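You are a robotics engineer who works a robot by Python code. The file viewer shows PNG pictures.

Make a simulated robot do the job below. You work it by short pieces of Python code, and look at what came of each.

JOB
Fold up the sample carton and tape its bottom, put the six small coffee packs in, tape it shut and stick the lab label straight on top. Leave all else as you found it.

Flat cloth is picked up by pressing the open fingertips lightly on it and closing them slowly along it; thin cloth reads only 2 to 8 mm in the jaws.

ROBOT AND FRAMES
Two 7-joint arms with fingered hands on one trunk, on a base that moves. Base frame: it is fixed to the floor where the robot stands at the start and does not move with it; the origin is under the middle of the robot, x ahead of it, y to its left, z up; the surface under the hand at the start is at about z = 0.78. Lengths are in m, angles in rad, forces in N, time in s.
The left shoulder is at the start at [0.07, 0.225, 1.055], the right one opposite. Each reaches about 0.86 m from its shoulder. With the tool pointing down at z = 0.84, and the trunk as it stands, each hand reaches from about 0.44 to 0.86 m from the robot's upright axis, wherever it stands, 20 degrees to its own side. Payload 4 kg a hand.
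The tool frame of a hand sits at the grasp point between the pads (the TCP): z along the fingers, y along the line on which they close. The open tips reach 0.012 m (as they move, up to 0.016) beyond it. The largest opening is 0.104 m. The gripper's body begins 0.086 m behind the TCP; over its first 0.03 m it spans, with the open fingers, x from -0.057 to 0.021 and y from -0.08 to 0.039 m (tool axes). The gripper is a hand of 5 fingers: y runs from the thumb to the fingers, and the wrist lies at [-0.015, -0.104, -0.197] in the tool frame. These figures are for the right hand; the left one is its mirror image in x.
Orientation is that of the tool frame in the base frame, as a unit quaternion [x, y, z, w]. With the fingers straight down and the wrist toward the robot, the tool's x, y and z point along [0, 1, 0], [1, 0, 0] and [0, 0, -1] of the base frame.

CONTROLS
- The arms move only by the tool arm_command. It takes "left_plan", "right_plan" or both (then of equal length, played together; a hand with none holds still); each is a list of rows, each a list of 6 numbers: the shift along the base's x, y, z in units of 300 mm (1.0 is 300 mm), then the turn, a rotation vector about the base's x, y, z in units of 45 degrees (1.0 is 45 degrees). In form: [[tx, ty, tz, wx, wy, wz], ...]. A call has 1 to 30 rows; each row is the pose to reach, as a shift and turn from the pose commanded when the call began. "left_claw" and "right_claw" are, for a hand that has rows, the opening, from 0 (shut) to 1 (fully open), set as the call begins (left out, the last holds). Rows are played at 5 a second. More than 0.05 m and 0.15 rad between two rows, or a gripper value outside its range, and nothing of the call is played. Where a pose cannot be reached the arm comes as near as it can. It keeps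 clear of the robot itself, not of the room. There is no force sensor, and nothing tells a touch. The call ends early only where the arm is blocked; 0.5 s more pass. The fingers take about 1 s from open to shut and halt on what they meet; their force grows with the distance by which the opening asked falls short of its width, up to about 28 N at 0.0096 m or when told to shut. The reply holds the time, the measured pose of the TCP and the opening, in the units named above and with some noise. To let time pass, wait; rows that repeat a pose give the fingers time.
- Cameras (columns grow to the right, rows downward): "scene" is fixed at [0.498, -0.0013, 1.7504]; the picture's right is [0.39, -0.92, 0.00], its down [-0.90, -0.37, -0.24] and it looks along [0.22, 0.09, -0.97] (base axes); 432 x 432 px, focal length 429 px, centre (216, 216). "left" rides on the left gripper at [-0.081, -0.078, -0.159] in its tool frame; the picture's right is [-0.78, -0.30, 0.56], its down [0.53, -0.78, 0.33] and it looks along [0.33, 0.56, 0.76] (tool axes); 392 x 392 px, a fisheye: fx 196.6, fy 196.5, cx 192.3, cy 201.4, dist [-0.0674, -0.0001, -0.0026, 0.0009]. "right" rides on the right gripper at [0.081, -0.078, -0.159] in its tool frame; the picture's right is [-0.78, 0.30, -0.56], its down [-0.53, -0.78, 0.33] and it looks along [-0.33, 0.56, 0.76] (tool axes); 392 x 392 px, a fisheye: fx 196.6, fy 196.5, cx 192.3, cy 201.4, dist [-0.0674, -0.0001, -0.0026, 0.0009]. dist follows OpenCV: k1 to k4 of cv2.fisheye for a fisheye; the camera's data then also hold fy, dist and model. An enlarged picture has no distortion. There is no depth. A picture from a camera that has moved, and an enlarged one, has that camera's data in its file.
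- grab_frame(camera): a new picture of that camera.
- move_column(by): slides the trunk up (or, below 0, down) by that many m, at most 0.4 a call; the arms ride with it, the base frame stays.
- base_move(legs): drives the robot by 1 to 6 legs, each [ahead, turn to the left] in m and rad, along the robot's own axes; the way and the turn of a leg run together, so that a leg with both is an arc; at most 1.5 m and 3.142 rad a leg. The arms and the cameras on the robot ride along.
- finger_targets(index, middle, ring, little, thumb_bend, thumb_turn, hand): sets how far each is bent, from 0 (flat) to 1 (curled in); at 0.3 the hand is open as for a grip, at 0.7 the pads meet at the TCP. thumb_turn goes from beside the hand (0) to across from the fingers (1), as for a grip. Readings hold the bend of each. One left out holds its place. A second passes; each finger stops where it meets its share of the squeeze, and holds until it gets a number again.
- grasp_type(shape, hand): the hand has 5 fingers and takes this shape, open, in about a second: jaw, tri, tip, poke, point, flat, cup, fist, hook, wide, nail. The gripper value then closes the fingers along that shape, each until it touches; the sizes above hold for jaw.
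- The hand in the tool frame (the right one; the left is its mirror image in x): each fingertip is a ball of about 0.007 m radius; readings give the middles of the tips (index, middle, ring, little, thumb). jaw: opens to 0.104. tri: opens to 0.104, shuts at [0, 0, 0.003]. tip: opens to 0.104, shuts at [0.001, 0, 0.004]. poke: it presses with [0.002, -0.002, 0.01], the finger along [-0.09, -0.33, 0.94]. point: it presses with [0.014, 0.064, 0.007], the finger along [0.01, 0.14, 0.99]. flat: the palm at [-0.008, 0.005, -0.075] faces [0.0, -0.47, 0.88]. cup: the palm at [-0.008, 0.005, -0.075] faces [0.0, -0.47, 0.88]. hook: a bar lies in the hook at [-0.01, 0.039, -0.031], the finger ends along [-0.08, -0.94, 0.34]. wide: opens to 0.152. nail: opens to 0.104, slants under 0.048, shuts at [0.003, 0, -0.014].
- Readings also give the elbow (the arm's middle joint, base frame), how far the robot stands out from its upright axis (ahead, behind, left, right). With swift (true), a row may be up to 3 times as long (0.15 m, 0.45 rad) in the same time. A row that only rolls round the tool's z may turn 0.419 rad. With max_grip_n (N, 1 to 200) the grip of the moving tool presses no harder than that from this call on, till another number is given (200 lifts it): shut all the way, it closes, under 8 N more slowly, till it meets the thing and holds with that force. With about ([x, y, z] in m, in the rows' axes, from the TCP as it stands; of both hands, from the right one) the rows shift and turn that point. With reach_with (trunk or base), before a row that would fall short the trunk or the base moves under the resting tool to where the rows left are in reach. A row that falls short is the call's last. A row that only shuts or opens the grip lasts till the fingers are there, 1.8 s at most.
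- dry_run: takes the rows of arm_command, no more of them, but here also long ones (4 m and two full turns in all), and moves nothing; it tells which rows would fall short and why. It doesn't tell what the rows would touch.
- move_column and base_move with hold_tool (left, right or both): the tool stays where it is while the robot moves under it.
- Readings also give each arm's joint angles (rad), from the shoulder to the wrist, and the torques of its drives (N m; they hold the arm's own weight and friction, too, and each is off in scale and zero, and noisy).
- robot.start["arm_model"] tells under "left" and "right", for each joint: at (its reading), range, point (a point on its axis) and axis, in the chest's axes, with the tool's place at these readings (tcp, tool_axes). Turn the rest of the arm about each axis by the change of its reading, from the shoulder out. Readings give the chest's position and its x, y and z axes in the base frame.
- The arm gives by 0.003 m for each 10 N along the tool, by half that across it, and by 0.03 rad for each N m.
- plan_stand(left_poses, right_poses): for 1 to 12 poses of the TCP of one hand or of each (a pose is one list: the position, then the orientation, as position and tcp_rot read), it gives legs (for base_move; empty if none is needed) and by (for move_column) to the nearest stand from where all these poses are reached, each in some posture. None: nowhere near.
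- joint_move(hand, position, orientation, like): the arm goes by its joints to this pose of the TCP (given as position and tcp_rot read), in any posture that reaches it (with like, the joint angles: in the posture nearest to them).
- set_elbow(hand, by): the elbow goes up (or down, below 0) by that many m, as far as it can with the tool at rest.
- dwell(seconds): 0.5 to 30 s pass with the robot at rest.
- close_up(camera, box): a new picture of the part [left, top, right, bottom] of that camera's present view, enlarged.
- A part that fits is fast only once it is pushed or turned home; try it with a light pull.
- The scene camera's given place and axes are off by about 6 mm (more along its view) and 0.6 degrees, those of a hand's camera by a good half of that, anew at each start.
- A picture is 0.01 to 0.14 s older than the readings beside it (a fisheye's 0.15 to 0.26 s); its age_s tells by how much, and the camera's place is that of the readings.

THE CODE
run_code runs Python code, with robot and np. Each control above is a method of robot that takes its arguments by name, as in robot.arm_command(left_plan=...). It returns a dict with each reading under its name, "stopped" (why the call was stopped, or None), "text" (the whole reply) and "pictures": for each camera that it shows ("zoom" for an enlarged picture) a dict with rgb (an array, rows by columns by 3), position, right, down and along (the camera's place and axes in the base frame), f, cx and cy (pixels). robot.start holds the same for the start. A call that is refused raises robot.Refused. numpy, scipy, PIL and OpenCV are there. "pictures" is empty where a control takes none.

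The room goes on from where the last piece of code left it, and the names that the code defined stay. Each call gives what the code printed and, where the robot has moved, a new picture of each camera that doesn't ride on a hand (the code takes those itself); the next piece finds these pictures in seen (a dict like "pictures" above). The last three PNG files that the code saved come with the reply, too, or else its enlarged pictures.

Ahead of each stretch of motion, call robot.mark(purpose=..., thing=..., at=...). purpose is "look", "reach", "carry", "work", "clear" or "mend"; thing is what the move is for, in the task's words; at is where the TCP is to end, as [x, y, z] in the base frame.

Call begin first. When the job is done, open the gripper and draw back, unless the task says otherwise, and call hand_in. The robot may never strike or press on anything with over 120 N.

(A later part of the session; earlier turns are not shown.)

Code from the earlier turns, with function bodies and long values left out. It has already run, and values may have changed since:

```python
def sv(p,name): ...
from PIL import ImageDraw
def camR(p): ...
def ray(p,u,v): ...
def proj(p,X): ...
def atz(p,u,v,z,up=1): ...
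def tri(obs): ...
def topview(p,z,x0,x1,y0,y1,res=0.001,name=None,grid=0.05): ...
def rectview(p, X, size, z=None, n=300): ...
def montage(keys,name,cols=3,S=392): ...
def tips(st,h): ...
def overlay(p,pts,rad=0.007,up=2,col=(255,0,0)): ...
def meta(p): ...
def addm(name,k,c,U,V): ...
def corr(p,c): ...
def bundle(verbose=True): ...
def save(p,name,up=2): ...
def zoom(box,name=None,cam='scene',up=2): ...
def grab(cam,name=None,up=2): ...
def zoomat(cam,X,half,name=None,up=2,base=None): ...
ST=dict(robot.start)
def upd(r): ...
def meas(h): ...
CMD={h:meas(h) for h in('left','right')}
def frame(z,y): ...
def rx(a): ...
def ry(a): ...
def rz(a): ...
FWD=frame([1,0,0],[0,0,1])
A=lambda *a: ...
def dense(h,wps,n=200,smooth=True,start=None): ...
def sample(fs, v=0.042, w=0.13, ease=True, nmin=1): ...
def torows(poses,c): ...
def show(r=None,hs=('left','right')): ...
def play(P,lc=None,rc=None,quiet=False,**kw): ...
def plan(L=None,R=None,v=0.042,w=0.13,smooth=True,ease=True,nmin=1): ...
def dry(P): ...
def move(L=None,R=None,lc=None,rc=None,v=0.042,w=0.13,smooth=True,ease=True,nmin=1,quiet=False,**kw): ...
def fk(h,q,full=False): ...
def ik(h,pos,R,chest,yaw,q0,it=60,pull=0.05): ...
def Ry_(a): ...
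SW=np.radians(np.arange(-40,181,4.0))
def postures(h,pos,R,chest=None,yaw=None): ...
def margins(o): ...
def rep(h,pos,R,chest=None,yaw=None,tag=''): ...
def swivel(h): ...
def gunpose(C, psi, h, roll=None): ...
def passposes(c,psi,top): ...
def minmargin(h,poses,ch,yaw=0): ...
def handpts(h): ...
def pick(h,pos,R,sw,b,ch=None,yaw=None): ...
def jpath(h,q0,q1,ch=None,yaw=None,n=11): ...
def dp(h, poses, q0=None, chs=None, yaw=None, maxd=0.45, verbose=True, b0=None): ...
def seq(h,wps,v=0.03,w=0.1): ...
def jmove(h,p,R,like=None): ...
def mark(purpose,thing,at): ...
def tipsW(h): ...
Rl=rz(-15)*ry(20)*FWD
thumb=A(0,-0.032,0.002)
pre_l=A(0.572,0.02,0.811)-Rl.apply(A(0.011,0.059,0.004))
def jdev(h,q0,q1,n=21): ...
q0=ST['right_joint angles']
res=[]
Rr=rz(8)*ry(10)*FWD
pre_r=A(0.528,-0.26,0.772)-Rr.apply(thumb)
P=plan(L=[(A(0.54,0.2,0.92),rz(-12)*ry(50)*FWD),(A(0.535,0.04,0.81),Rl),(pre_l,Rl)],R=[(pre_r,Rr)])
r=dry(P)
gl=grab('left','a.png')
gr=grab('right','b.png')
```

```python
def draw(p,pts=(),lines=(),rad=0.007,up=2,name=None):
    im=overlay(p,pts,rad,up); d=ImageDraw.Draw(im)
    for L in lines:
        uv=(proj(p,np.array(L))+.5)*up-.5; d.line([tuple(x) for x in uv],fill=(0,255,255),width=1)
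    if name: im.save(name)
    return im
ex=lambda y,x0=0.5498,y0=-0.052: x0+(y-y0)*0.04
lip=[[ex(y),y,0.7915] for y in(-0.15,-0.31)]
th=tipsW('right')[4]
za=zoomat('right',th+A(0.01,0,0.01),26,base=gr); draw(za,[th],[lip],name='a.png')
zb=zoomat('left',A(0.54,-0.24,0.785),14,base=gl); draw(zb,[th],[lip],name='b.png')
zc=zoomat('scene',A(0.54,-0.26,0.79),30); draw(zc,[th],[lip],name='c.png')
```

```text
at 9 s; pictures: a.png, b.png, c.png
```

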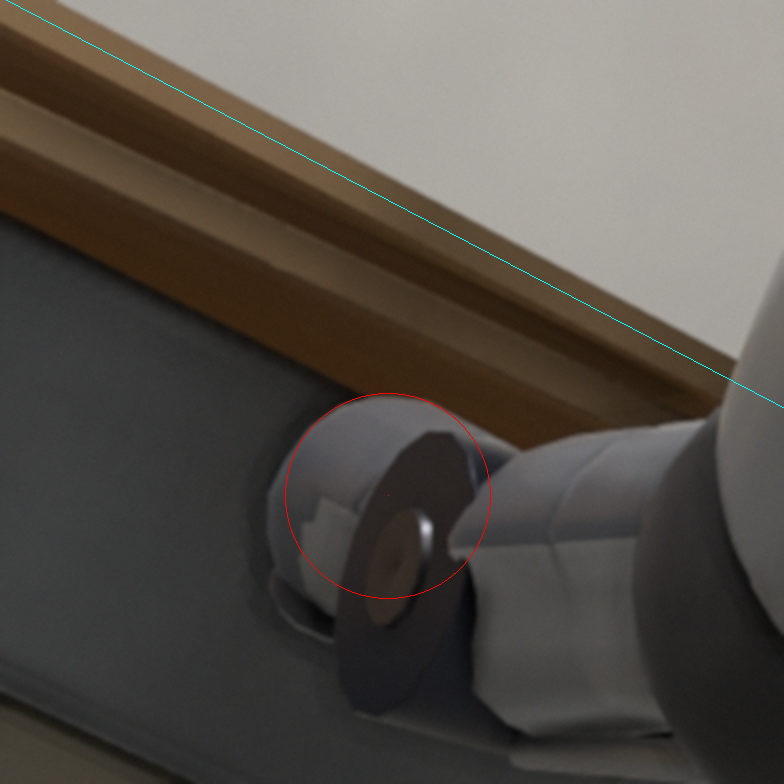

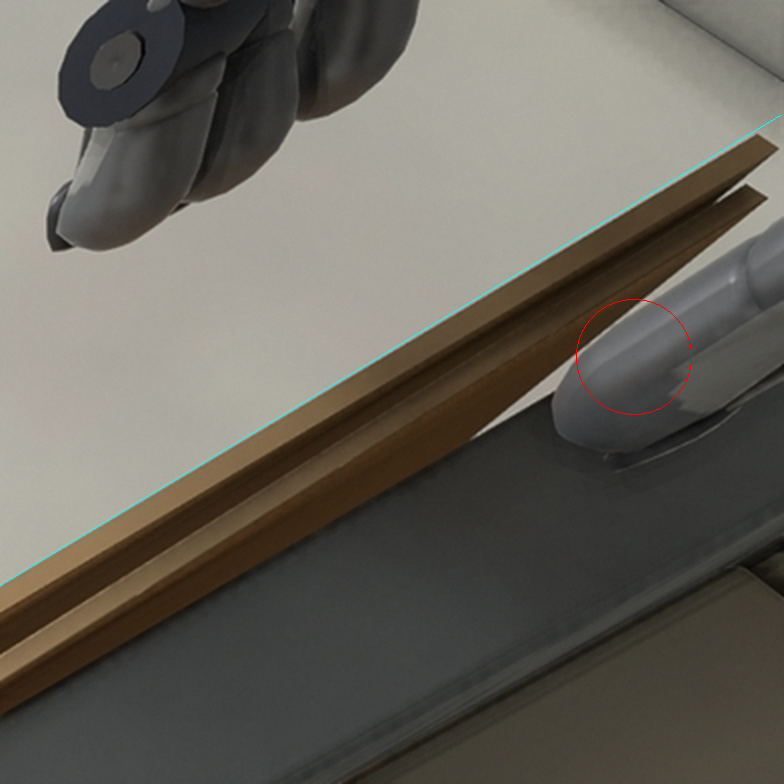

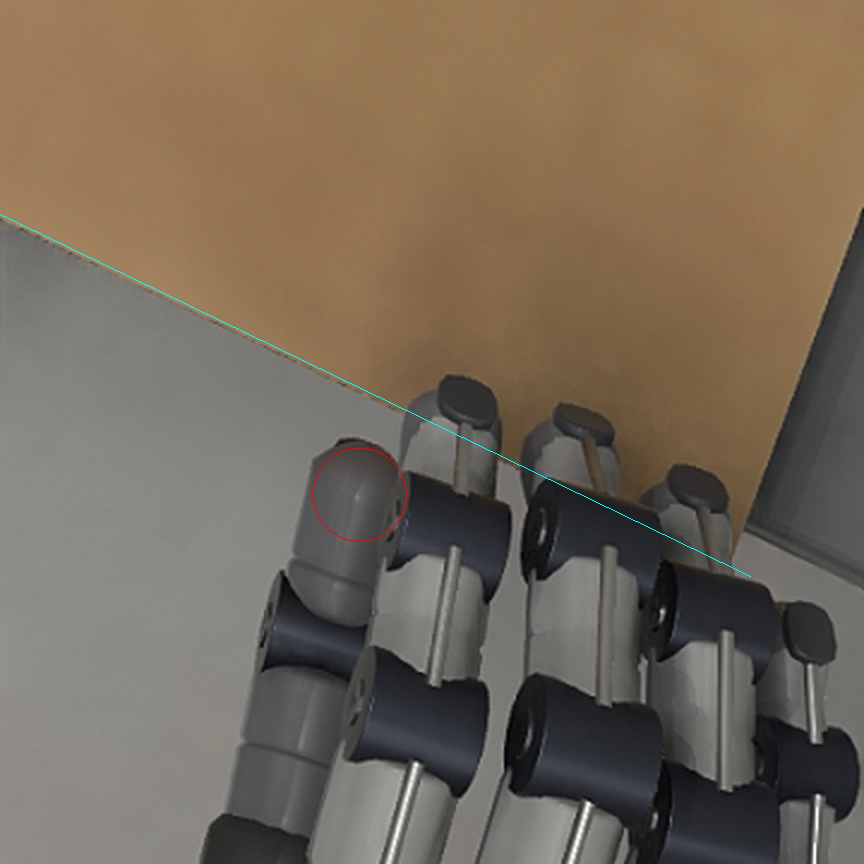

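```python
def sh(h,dx=0,dy=0,dz=0,R=None): return (CMD[h][0]+A(dx,dy,dz),CMD[h][1] if R is None else R)
mark('work','sample carton (lift the upper flap)',CMD['right'][0]+A(0.011,0,0.027))
P=plan(L=[sh('left',0.002,0,-0.0165)],R=[sh('right',0.0088,0,0.006)],v=0.008,nmin=3)
P2=sample({'left':lambda t:P['left'][-1],'right':dense('right',[sh('right',0.0088,0,0.019),sh('right',0.0108,0,0.027)],start=P['right'][-1])},v=0.006)
P={h:P[h]+P2[h] for h in P}
play(P)
print(tipsW('left')[:3],tipsW('right')[4])
th=tipsW('right')[4]
za=zoomat('right',th+A(0.01,0,0.0),40,'a.png')
zb=zoomat('left',A(0.54,-0.2,0.795),24,'b.png')
```

```text
left [0.5482 0.014  0.7421] err mm [ 0.2 -1.6  1.7] deg [-0.1 -0.2  0.1] grip 0.1017 q [0.166, 0.333, -0.892, 1.679, -1.775, -0.698, 2.033] elb [0.13, 0.3182, 0.745]
right [ 0.5426 -0.2605  0.8301] err mm [ 0.2 -1.  -0.8] deg [-0.2  0.1  0. ] grip 0.0511 q [0.255, 1.038, -0.963, 1.911, -1.634, -1.049, 2.402] elb [0.1275, -0.502, 0.8813]
t 11.7 chest [-0.0009, -0.0007, 1.0556] base [0.0014, -0.0007, 0.001] stopped None
[[0.568  0.002  0.7981]
 [0.5747 0.0184 0.797 ]
 [0.5754 0.0359 0.7983]] [ 0.539  -0.261   0.7962]
at 12 s; pictures: scene, a.png, b.png
```

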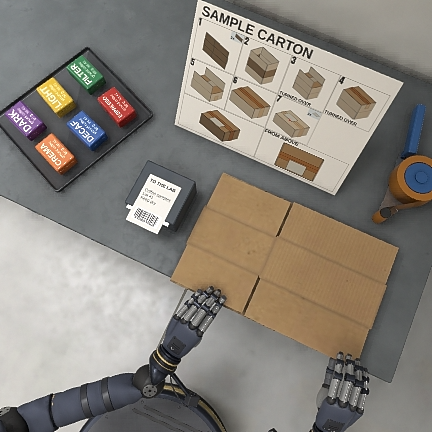

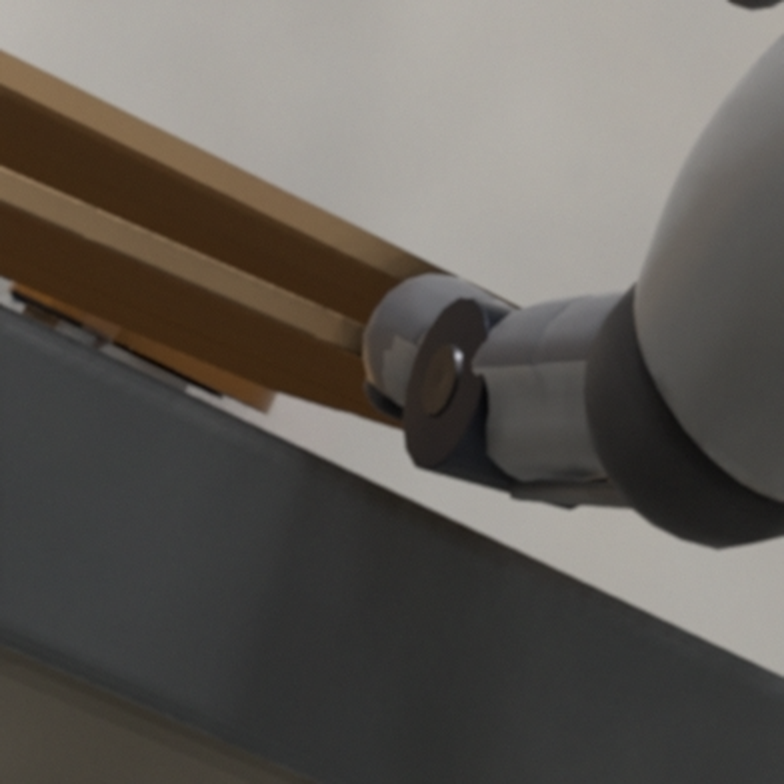

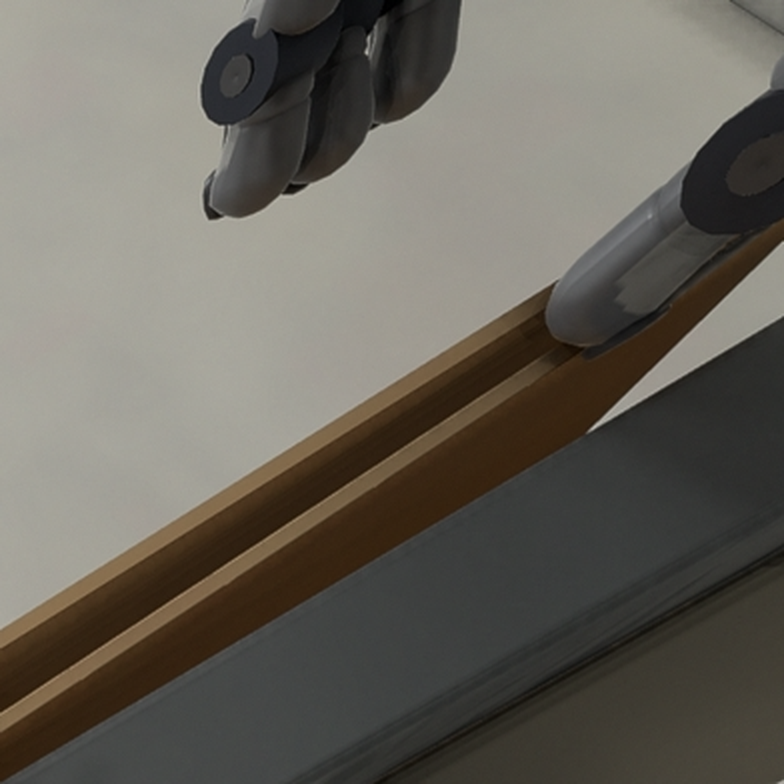

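```python
gl=grab('left');gr=grab('right')
za=zoom([150,130,300,280],'a.png',cam='left')
zb=zoom([0,110,170,280],'b.png',cam='right')
zc=zoom([160,150,420,410],'c.png')
```

```text
at 12 s; pictures: a.png, b.png, c.png
```

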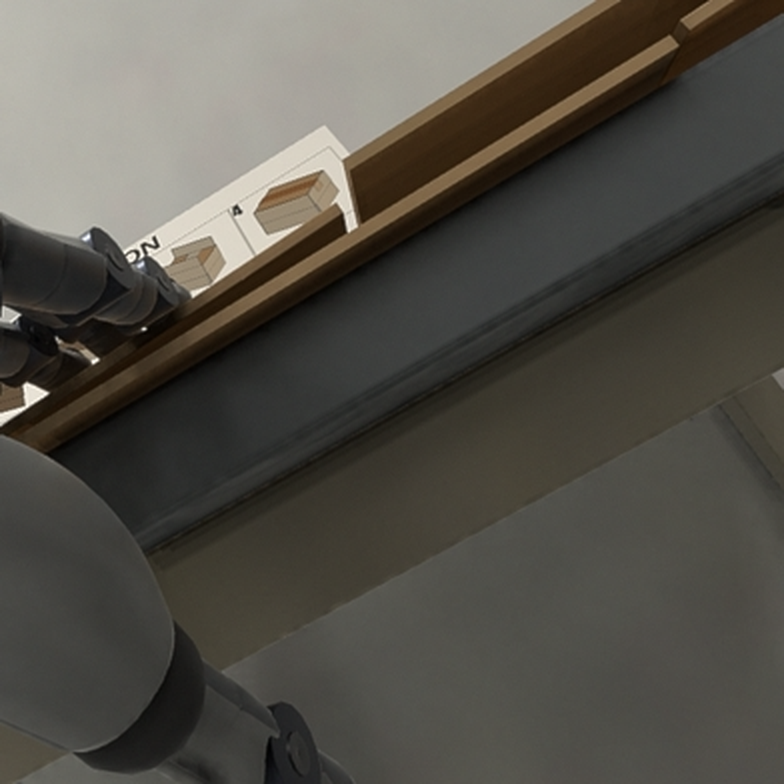

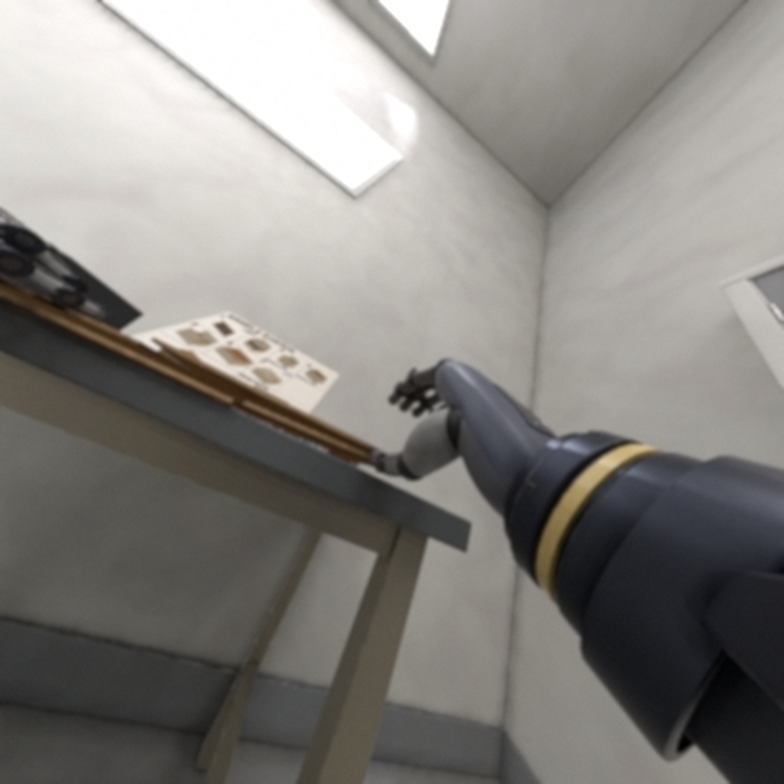

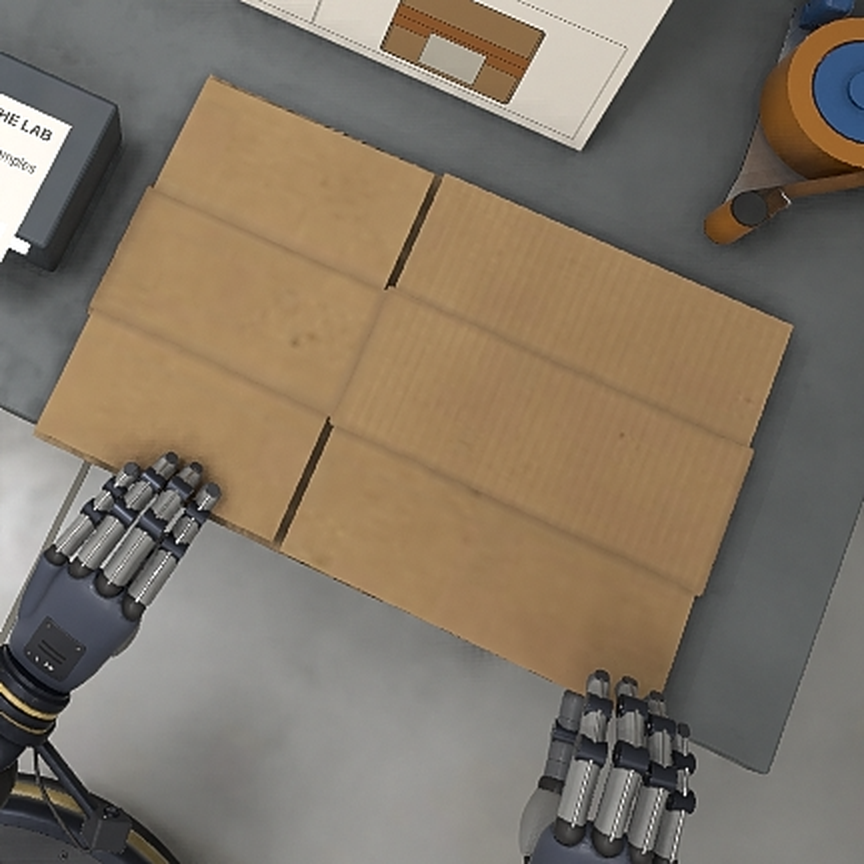

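```python
mark('work','sample carton (thumb under the upper flap)',CMD['right'][0]+A(0.016,0.05,0.024))
move(R=[sh('right',0.0008,0.008,0.012),sh('right',0.004,0.028,0.021),sh('right',0.015,0.05,0.024)],v=0.008)
th=tipsW('right')[4]; print(th)
za=zoomat('right',th+A(0.01,0,0.0),45,'a.png')
zb=zoomat('left',A(0.54,-0.14,0.805),50,'b.png')
zc=zoom([160,150,420,410],'c.png')
```

```text
right [ 0.5582 -0.2099  0.8547] err mm [ 0.8 -0.4 -0.2] deg [-0.2 -0.1  0. ] grip 0.0498 q [0.312, 0.922, -0.948, 1.963, -1.545, -0.97, 2.206] elb [0.1435, -0.4815, 0.8591]
t 14.2 chest [-0.0016, -0.0003, 1.0547] base [0.0014, -0.0007, 0.001] stopped None
[ 0.5557 -0.2105  0.8223]
at 14 s; pictures: scene, a.png, b.png, c.png
```

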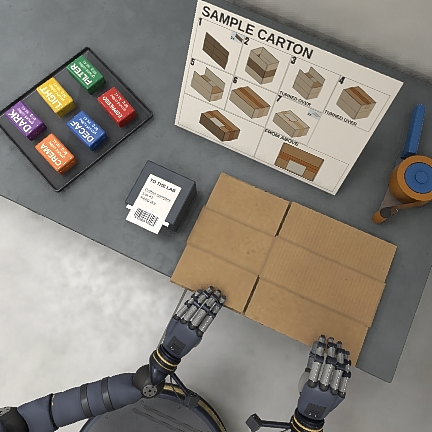

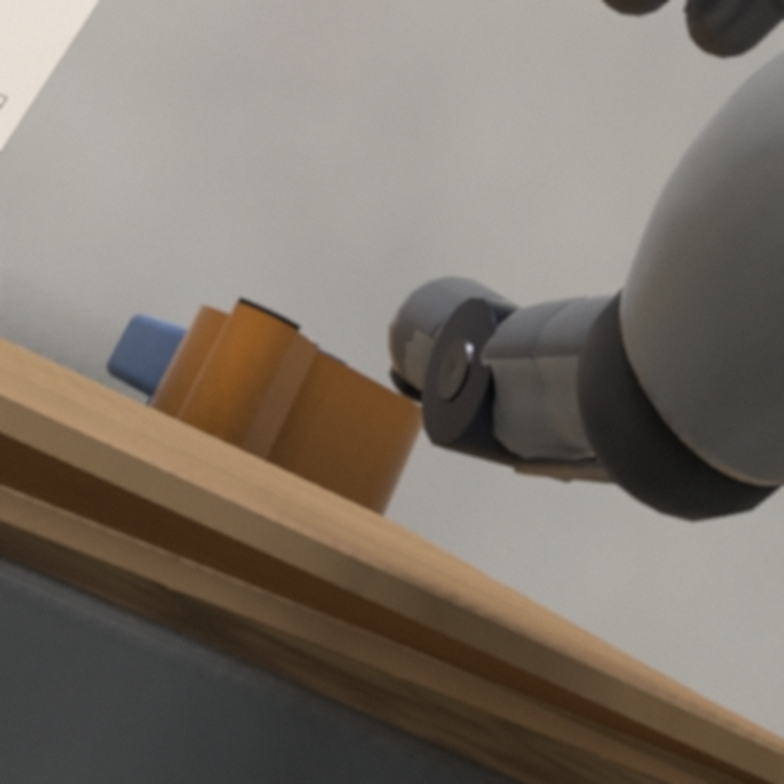

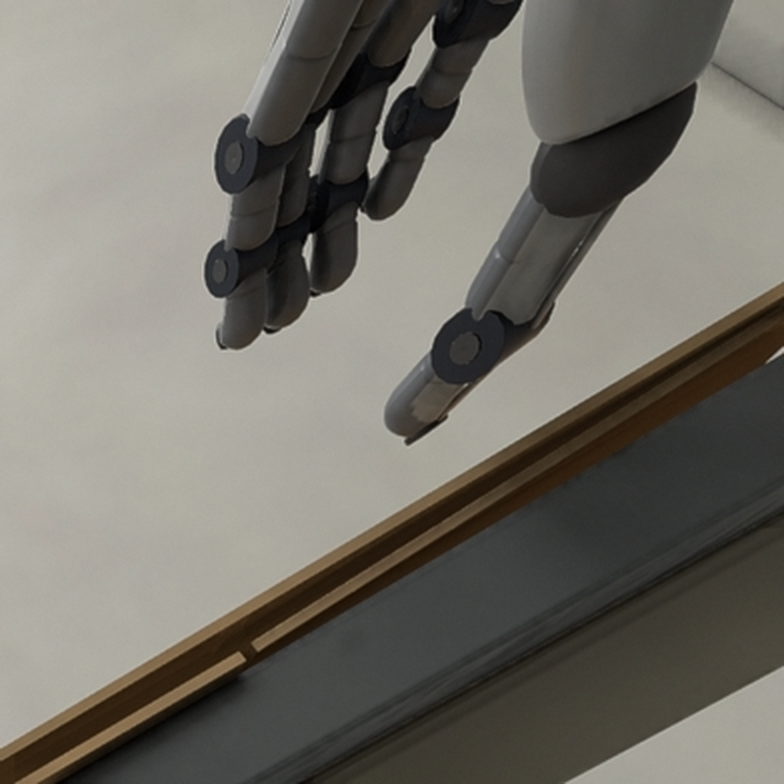

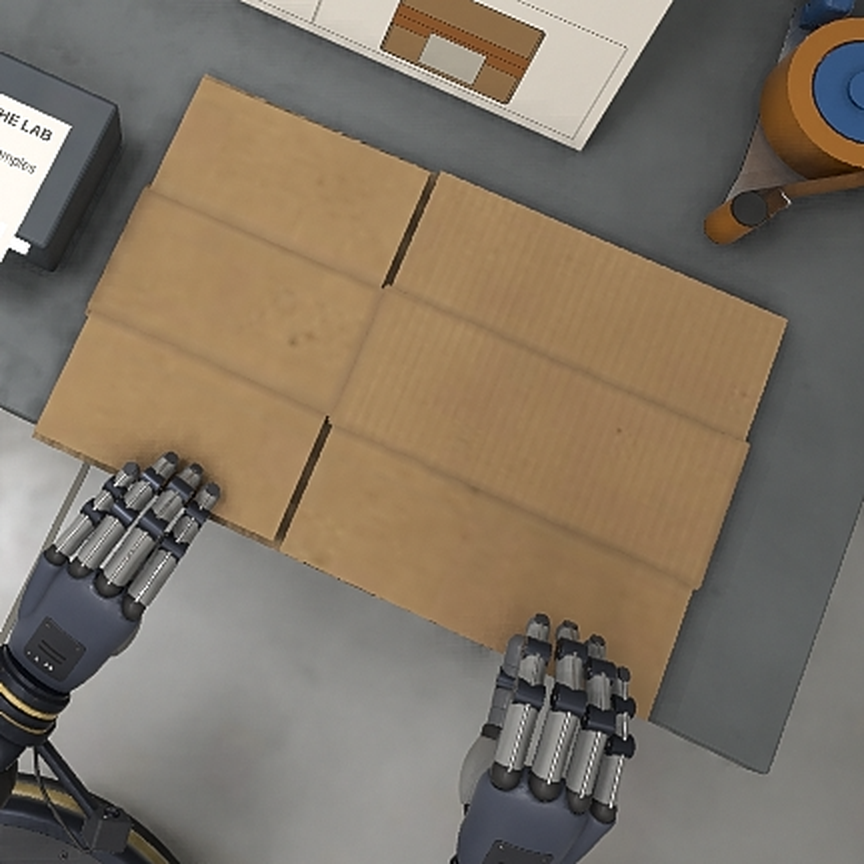

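```python
z1=zoomat('scene',A(0.55,-0.2,0.79),70)
topview(z1,0.7945,0.5,0.62,-0.40,-0.02,0.0004,'a.png',grid=0.01)
print(tipsW('right'))
```

```text
[[ 0.5664 -0.2029  0.8858]
 [ 0.5698 -0.2194  0.8858]
 [ 0.5679 -0.2362  0.8873]
 [ 0.5582 -0.2535  0.8915]
 [ 0.5557 -0.2105  0.8223]]
at 14 s; pictures: a.png
```

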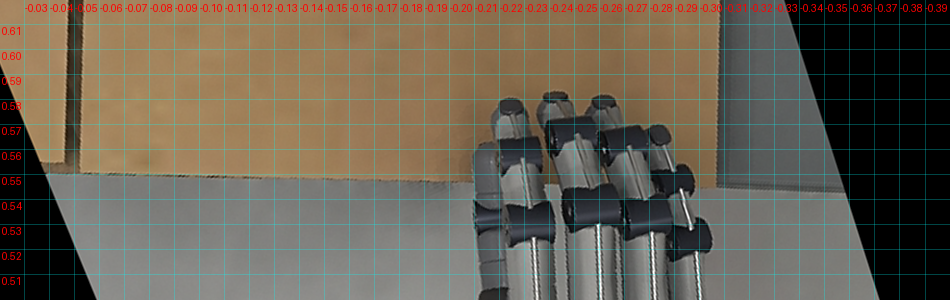

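```python
thR=A(0.0009,-0.0331,0.0035); thL=thR*A(-1,1,1)
Rr=rz(20)*ry(8)*FWD; Rl=rz(-25)*ry(2)*FWD
tr=lambda x,y,z:(A(x,y,z)-Rr.apply(thR),Rr)
tl=lambda x,y,z:(A(x,y,z)-Rl.apply(thL),Rl)
mark('mend','sample carton (lip of the upper flap)',tr(0.5425,-0.195,0.786)[0])
move(L=[sh('left',-0.012,-0.006,0.034)],R=[(A(0.531,-0.205,0.812)-(rz(12)*ry(9)*FWD).apply(thR),rz(12)*ry(9)*FWD)],v=0.02,quiet=True)
P=plan(L=[(A(0.525,-0.03,0.81),rz(-20)*ry(10)*FWD),tl(0.528,-0.09,0.803)],R=[tr(0.53,-0.197,0.783),tr(0.535,-0.195,0.778)],v=0.03)
r=dry(P)
if 'every row' in r['text']: play(P,lc=0.48)
print(tipsW('left')[4],tipsW('right')[4])
th=tipsW('right')[4]
z1=zoomat('scene',A(0.55,-0.15,0.79),50)
topview(z1,0.79,0.5,0.60,-0.26,-0.04,0.00025,'a.png',grid=0.01)
zb=zoomat('left',th+A(0.01,0,0.01),30,'b.png')
```

```text
6 rows: every row is in reach
left fingertips at the last pose, as now bent (base frame): [[0.528, -0.097, 0.893], [0.536, -0.082, 0.895], [0.54, -0.065, 0.896], [0.529, -0.043, 0.894], [0.526, -0.089, 0.777]]
right fingertips at the last pose, as now bent (base frame): [[0.542, -0.187, 0.842], [0.548, -0.203, 0.842], [0.55, -0.219, 0.844], [0.545, -0.238, 0.848], [0.535, -0.196, 0.779]]
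left [ 0.5262 -0.0907  0.8374] err mm [-0.1 -2.5  1.2] deg [ 0.2  0.  -0.1] grip 0.0487 q [0.351, 0.208, -1.084, 1.604, -2.03, -0.826, 2.227] elb [0.191, 0.2754, 0.7527]
right [ 0.5365 -0.1966  0.8106] err mm [ 0.1 -1.1 -0.7] deg [-0.   0.3 -0.2] grip 0.0498 q [0.316, 0.946, -1.051, 1.82, -1.85, -0.993, 2.59] elb [0.1449, -0.4833, 0.861]
t 16.8 chest [0.0008, -0.0002, 1.0556] base [0.0014, -0.0007, 0.001] stopped None
[ 0.528  -0.0919  0.8049] [ 0.5351 -0.1973  0.7781]
at 17 s; pictures: scene, a.png, b.png
```

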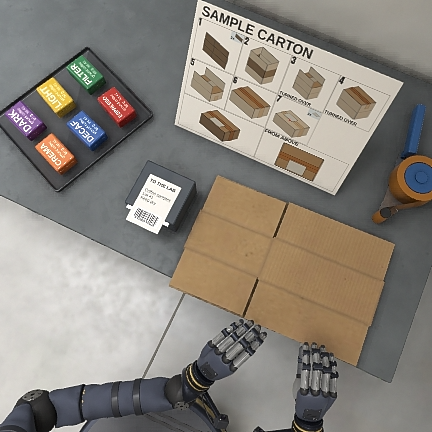

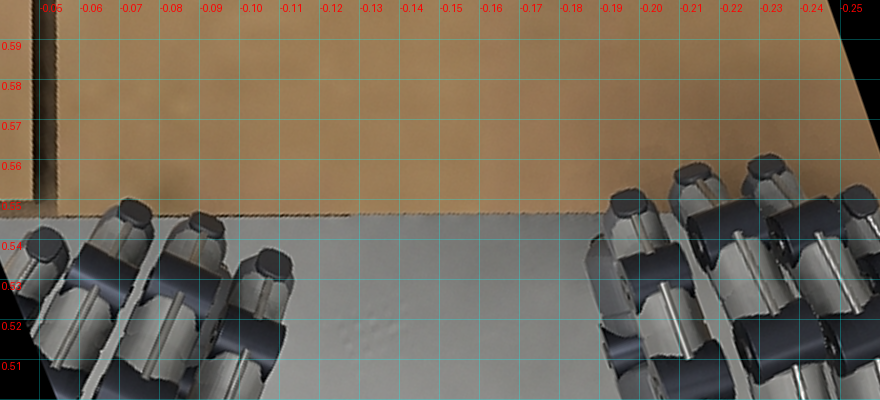

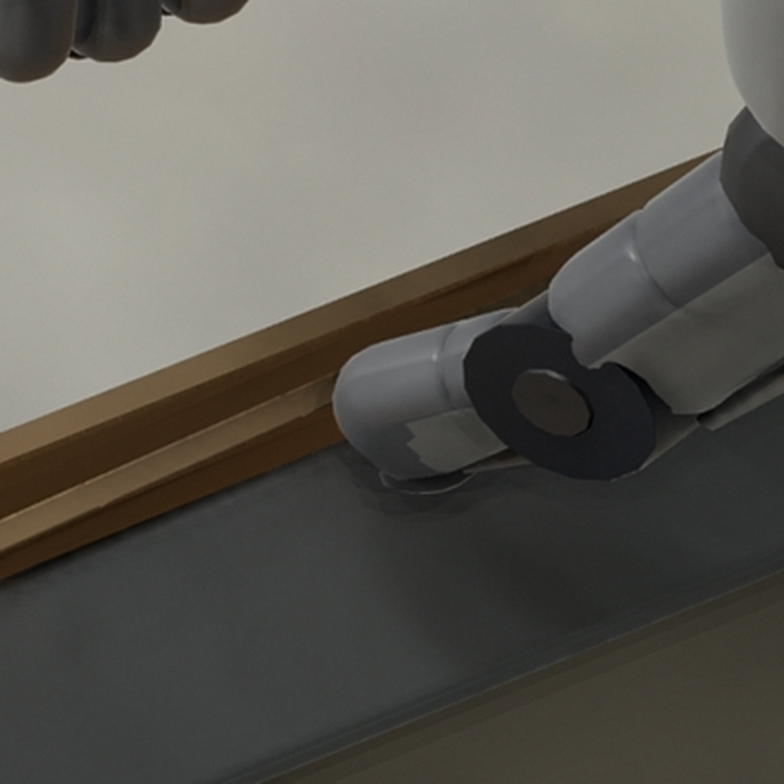

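```python
mark('work','sample carton (lift the upper flap)',CMD['right'][0]+A(0.009,0.002,0.032))
move(R=[sh('right',0.0062,0,0.002),sh('right',0.0075,0,0.008),sh('right',0.0088,0.0006,0.018),sh('right',0.0092,0.002,0.032)],v=0.005)
th=tipsW('right')[4]; print(th)
gl=grab('left')
zb=zoomat('left',th+A(0.0,0.02,-0.005),45,'a.png',base=gl)
zb=zoomat('right',A(0.546,-0.11,0.8),50,'b.png')
```

```text
right [ 0.5457 -0.1942  0.8442] err mm [ 0.1 -0.7  0.9] deg [ 0.   0.3 -0.1] grip 0.0506 q [0.342, 0.972, -1.011, 1.894, -1.775, -0.929, 2.536] elb [0.144, -0.4892, 0.8708]
t 19.1 chest [0.0009, -0.0003, 1.0556] base [0.0014, -0.0007, 0.001] stopped None
[ 0.5442 -0.1945  0.8105]
at 19 s; pictures: scene, a.png, b.png
```

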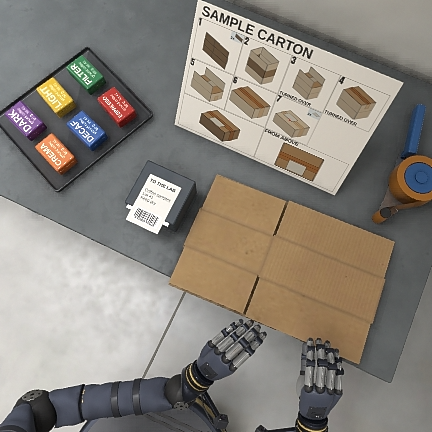

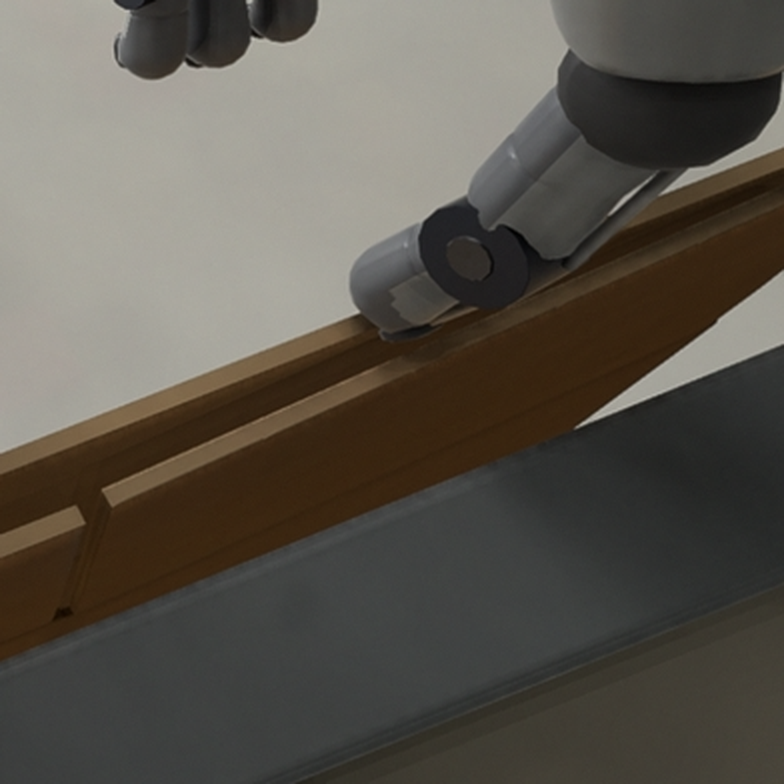

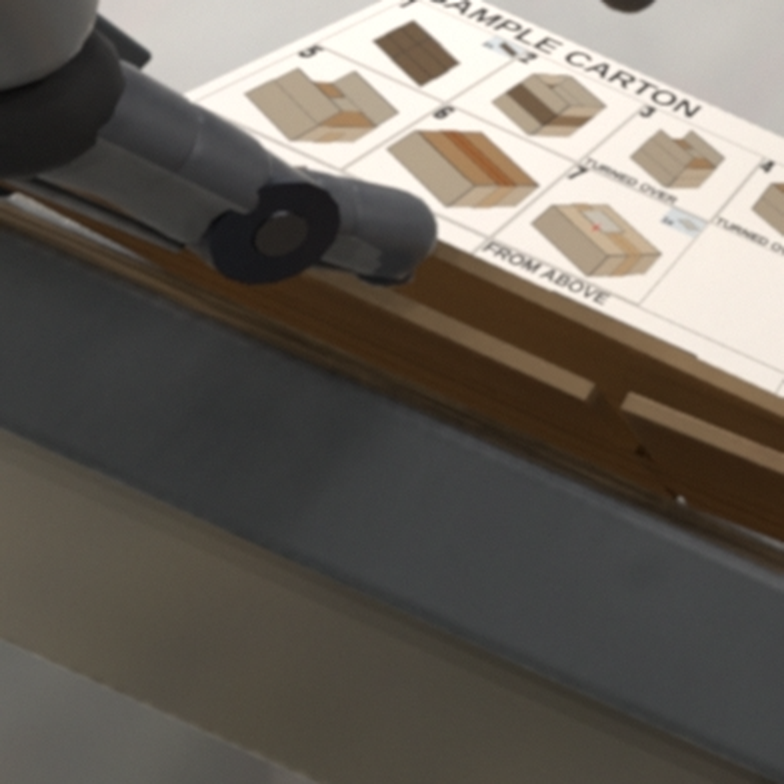

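```python
za=zoomat('left',th+A(0.002,0.0,-0.005),16,'a.png',base=gl); draw(za,[th],name='a.png')
gr=grab('right')
zb=zoomat('right',th+A(0.002,0.0,-0.005),22,'b.png',base=gr); draw(zb,[th],name='b.png')
z1=zoomat('scene',A(0.55,-0.15,0.79),50)
topview(z1,0.805,0.5,0.60,-0.26,-0.04,0.00025,'c.png',grid=0.01)
```

```text
at 19 s; pictures: a.png, b.png, c.png
```

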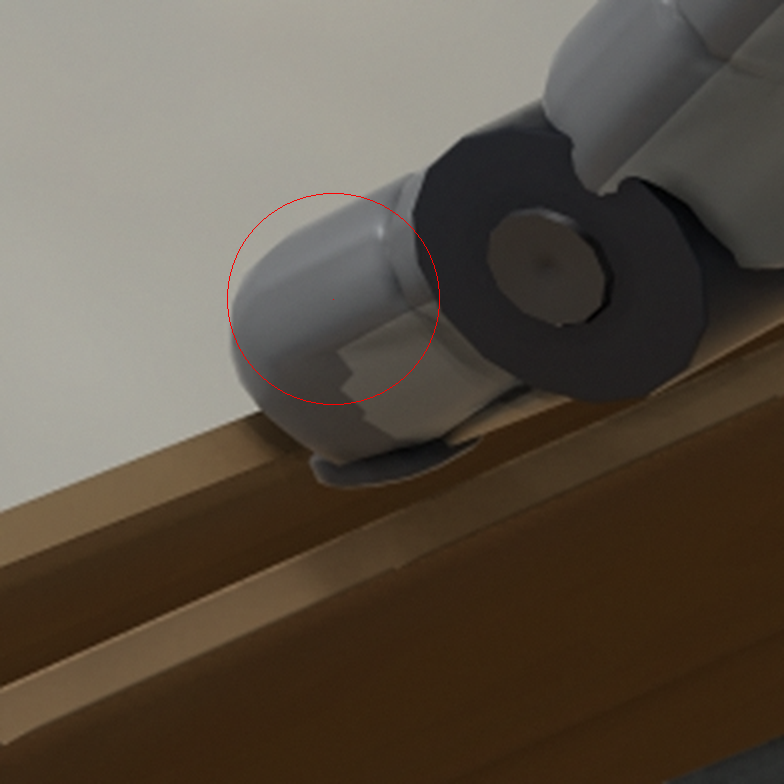

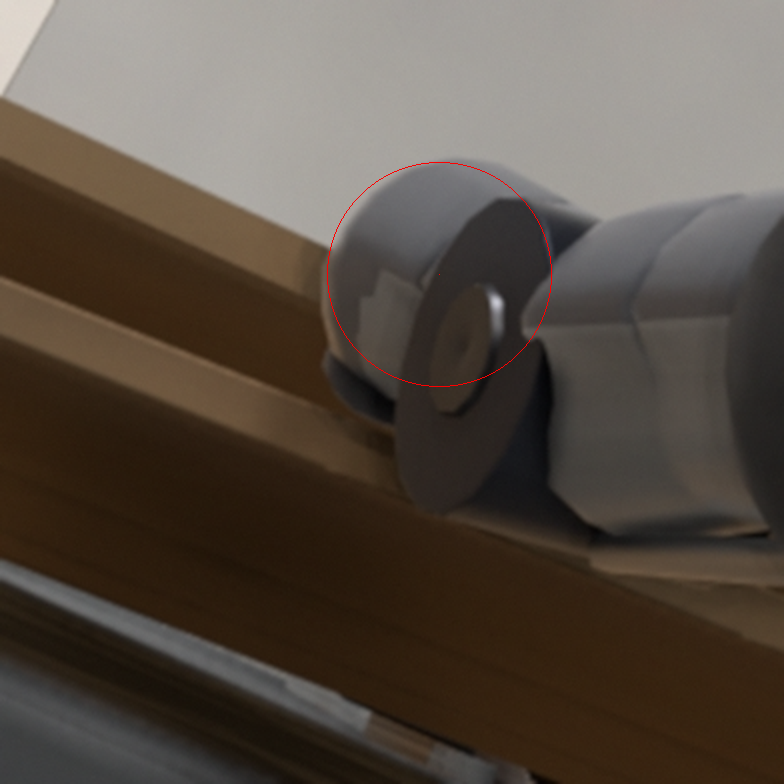

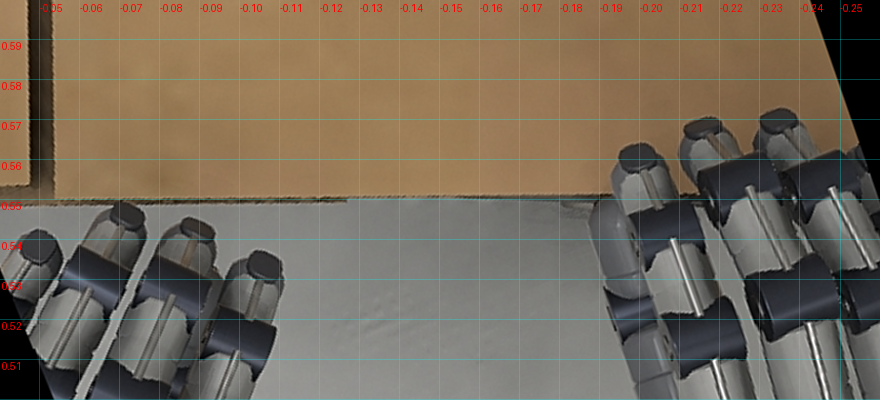

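```python
Rl=rz(-15)*ry(4)*FWD
thL2=A(-0.0009,-0.025,0.0035)
tl=lambda x,y,z:(A(x,y,z)-Rl.apply(thL2),Rl)
mark('reach','sample carton (left flaps)',tl(0.572,0.02,0.797)[0])
move(L=[tl(0.528,-0.03,0.80),tl(0.536,0.02,0.797)],R=[sh('right',0.0013,0,0.015)],lc=0.33,v=0.018)
print(tipsW('left'))
gl=grab('left','a.png')
zb=zoomat('left',A(0.55,0.0,0.805),50,'b.png',base=gl)
z1=zoomat('scene',A(0.55,0.03,0.81),50)
topview(z1,0.812,0.5,0.60,-0.08,0.14,0.00025,'c.png',grid=0.01)
```

```text
left [0.534  0.0182 0.8211] err mm [-0.5 -3.1 -1.1] deg [-0.1  0.1 -0.1] grip 0.0336 q [0.229, 0.382, -0.956, 1.738, -1.972, -0.873, 2.175] elb [0.1535, 0.3358, 0.752]
right [ 0.5455 -0.1937  0.8579] err mm [-1.4 -0.2 -0.4] deg [ 0.   0.2 -0.2] grip 0.0498 q [0.372, 0.997, -1.021, 1.934, -1.726, -0.92, 2.503] elb [0.1505, -0.4962, 0.8813]
t 21.1 chest [0.0009, -0.0002, 1.0554] base [0.0014, -0.0007, 0.001] stopped None
[[0.5384 0.0112 0.8443]
 [0.5424 0.0272 0.8442]
 [0.543  0.0442 0.8464]
 [0.5353 0.0615 0.8483]
 [0.5352 0.0181 0.7954]]
at 21 s; pictures: scene, a.png, b.png, c.png
```

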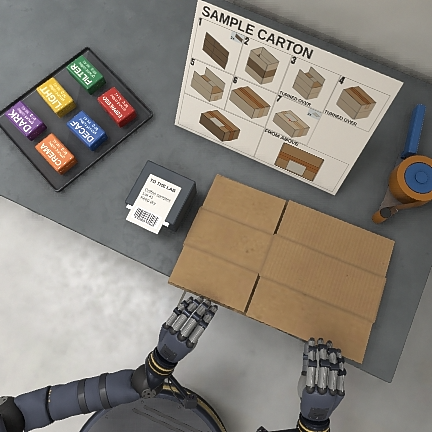

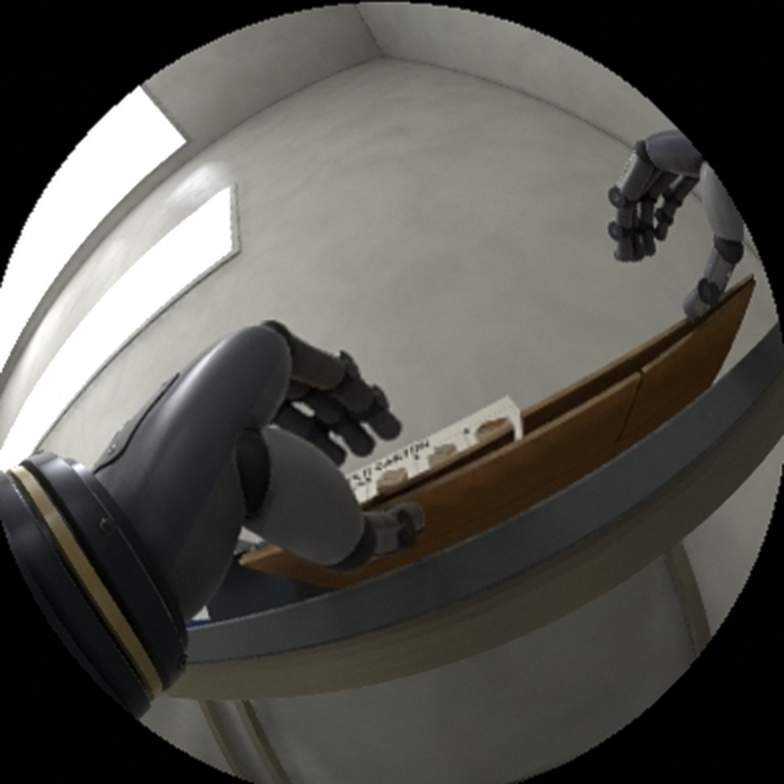

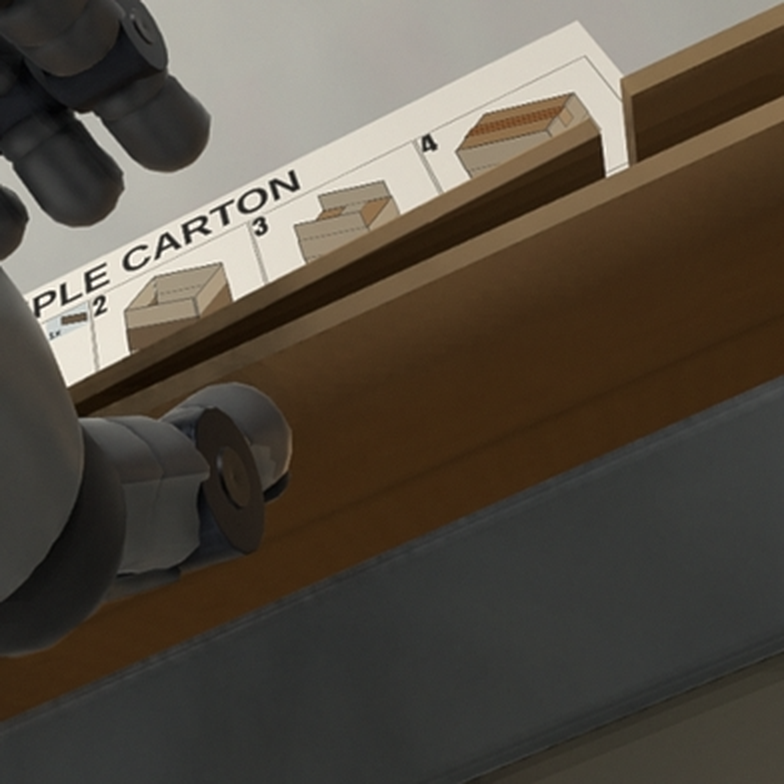

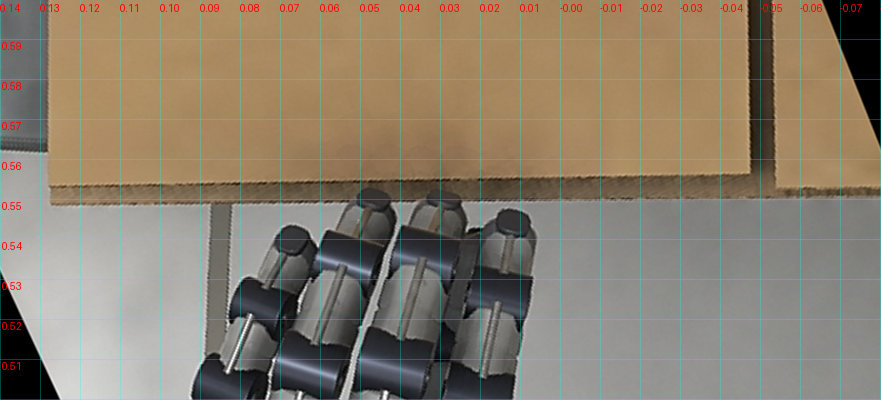

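```python
def atx(p,u,v,x,up=2,ax=0):
    o,d=ray(p,(u+.5)/up-.5,(v+.5)/up-.5); return o+d*(x-o[ax])/d[ax]
for uv in[(300,336),(450,267),(700,158)]: print('BL low edge',atx(zb,*uv,0.5497))
print('TS top',atx(zb,590,117,0.556),'TL top',atx(zb,622,78,0.553),'table',atx(zb,400,545,0.559), 'thumb top',atx(zb,235,382,0.536))
```

```text
BL low edge [0.5497 0.0068 0.8085]
BL low edge [ 0.5497 -0.0177  0.8085]
BL low edge [ 0.5497 -0.0563  0.8077]
TS top [ 0.556  -0.0471  0.8223] TL top [ 0.553  -0.0537  0.8247] table [0.559  0.0064 0.7777] thumb top [0.536  0.016  0.8026]
at 21 s; pictures: none, as the robot has not moved
```

```python
mark('reach','sample carton (left flaps)',CMD['left'][0]+A(0.042,0,-0.005))
move(L=[sh('left',0.042,0,0.0)],v=0.016,quiet=True)
move(L=[sh('left',0,0,-0.006)],lc=0,nmin=4)
print(tipsW('left'),ST['left_bend'])
gl=grab('left','a.png')
```

```text
left [0.575  0.0193 0.8179] err mm [-1.5 -2.   1.7] deg [-0.   0.2  0.2] grip 0.0102 q [0.325, 0.347, -0.953, 1.607, -1.963, -0.86, 2.248] elb [0.1807, 0.322, 0.7589]
t 23.9 chest [-0.0007, 0.0004, 1.0543] base [0.0014, -0.0007, 0.001] stopped None
[[0.5785 0.0117 0.8223]
 [0.5819 0.0282 0.8219]
 [0.5829 0.0457 0.8239]
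 [0.5749 0.0642 0.8275]
 [0.5757 0.0191 0.7949]] [0.69, 0.71, 0.7, 0.7, 0.58, 1.0]
at 24 s; pictures: scene, a.png
```

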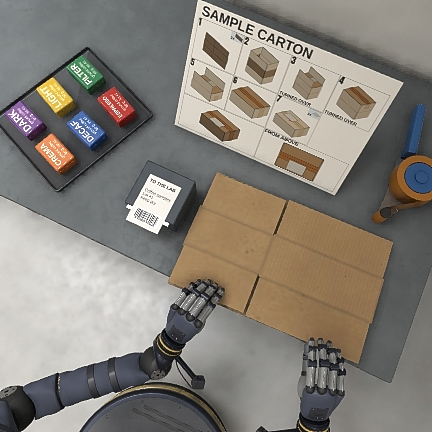

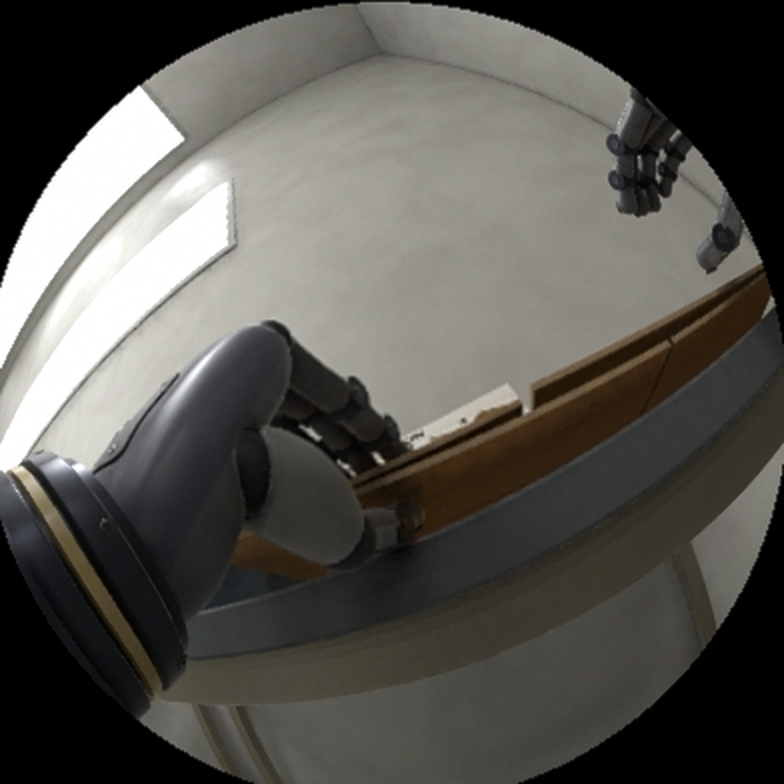

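```python
zb=zoomat('left',A(0.565,0.015,0.802),45,'a.png',base=gl)
zb=zoomat('right',A(0.565,0.015,0.802),30,'b.png')
print(ST['left_joint torques'])
```

```text
[9.16, -0.34, 3.24, 4.68, -0.26, -0.32, 0.18]
at 24 s; pictures: a.png, b.png
```

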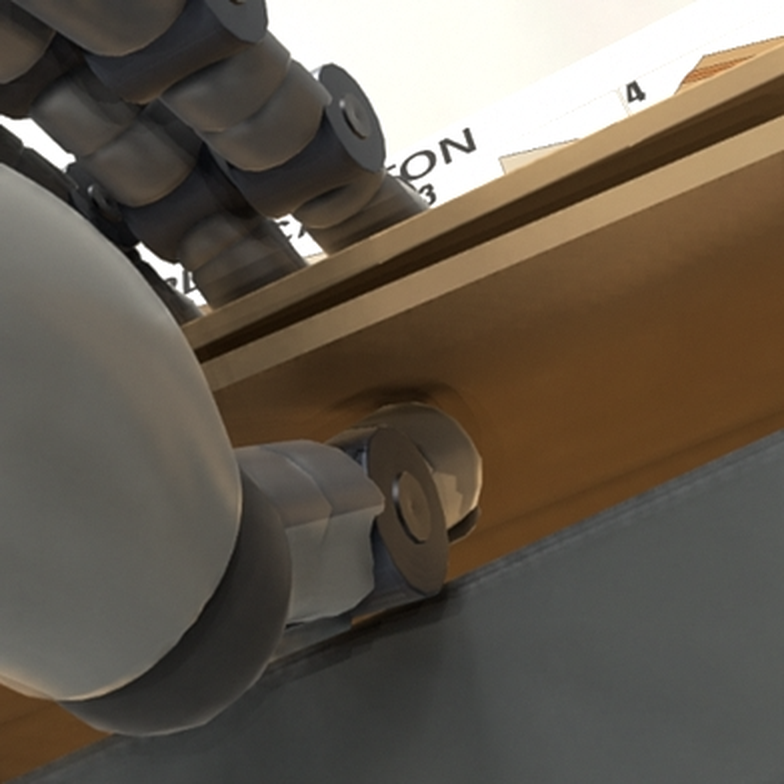

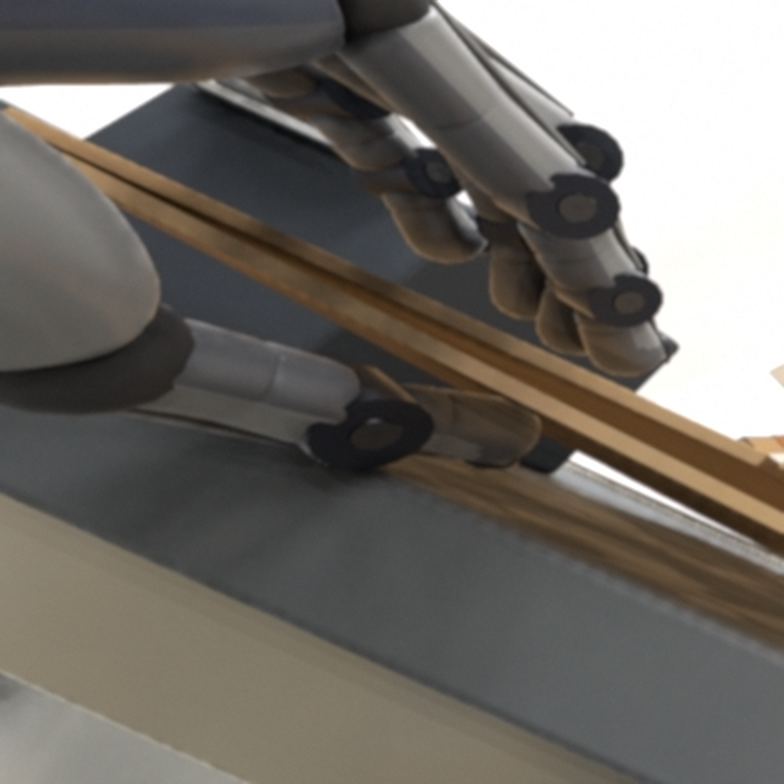

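```python
move(L=[sh('left',0,0,0.007)],nmin=3)
print(tipsW('left'),ST['left_bend'])
```

```text
left [0.5776 0.0205 0.8238] err mm [ 1.1 -0.8  0.6] deg [ 0.  -0.1  0.1] grip 0.0037 q [0.328, 0.351, -0.946, 1.621, -1.955, -0.85, 2.238] elb [0.1814, 0.3233, 0.7617]
t 24.9 chest [0.0012, 0.0003, 1.0549] base [0.0014, -0.0007, 0.001] stopped None
[[0.5792 0.0138 0.8267]
 [0.5834 0.0292 0.827 ]
 [0.5846 0.047  0.8256]
 [0.5766 0.0636 0.8254]
 [0.5786 0.0191 0.8081]] [0.71, 0.71, 0.71, 0.72, 0.62, 1.0]
at 25 s; pictures: scene
```

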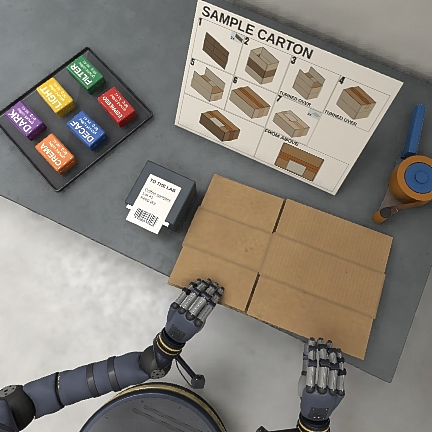

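```python
z1=zoomat('scene',A(0.69,-0.09,0.80),128)
topview(z1,0.81,0.48,0.92,-0.40,0.2,0.0006,'a.png',grid=0.05)
zb=zoomat('right',A(0.565,0.015,0.812),30,'b.png')
```

```text
at 25 s; pictures: a.png, b.png
```

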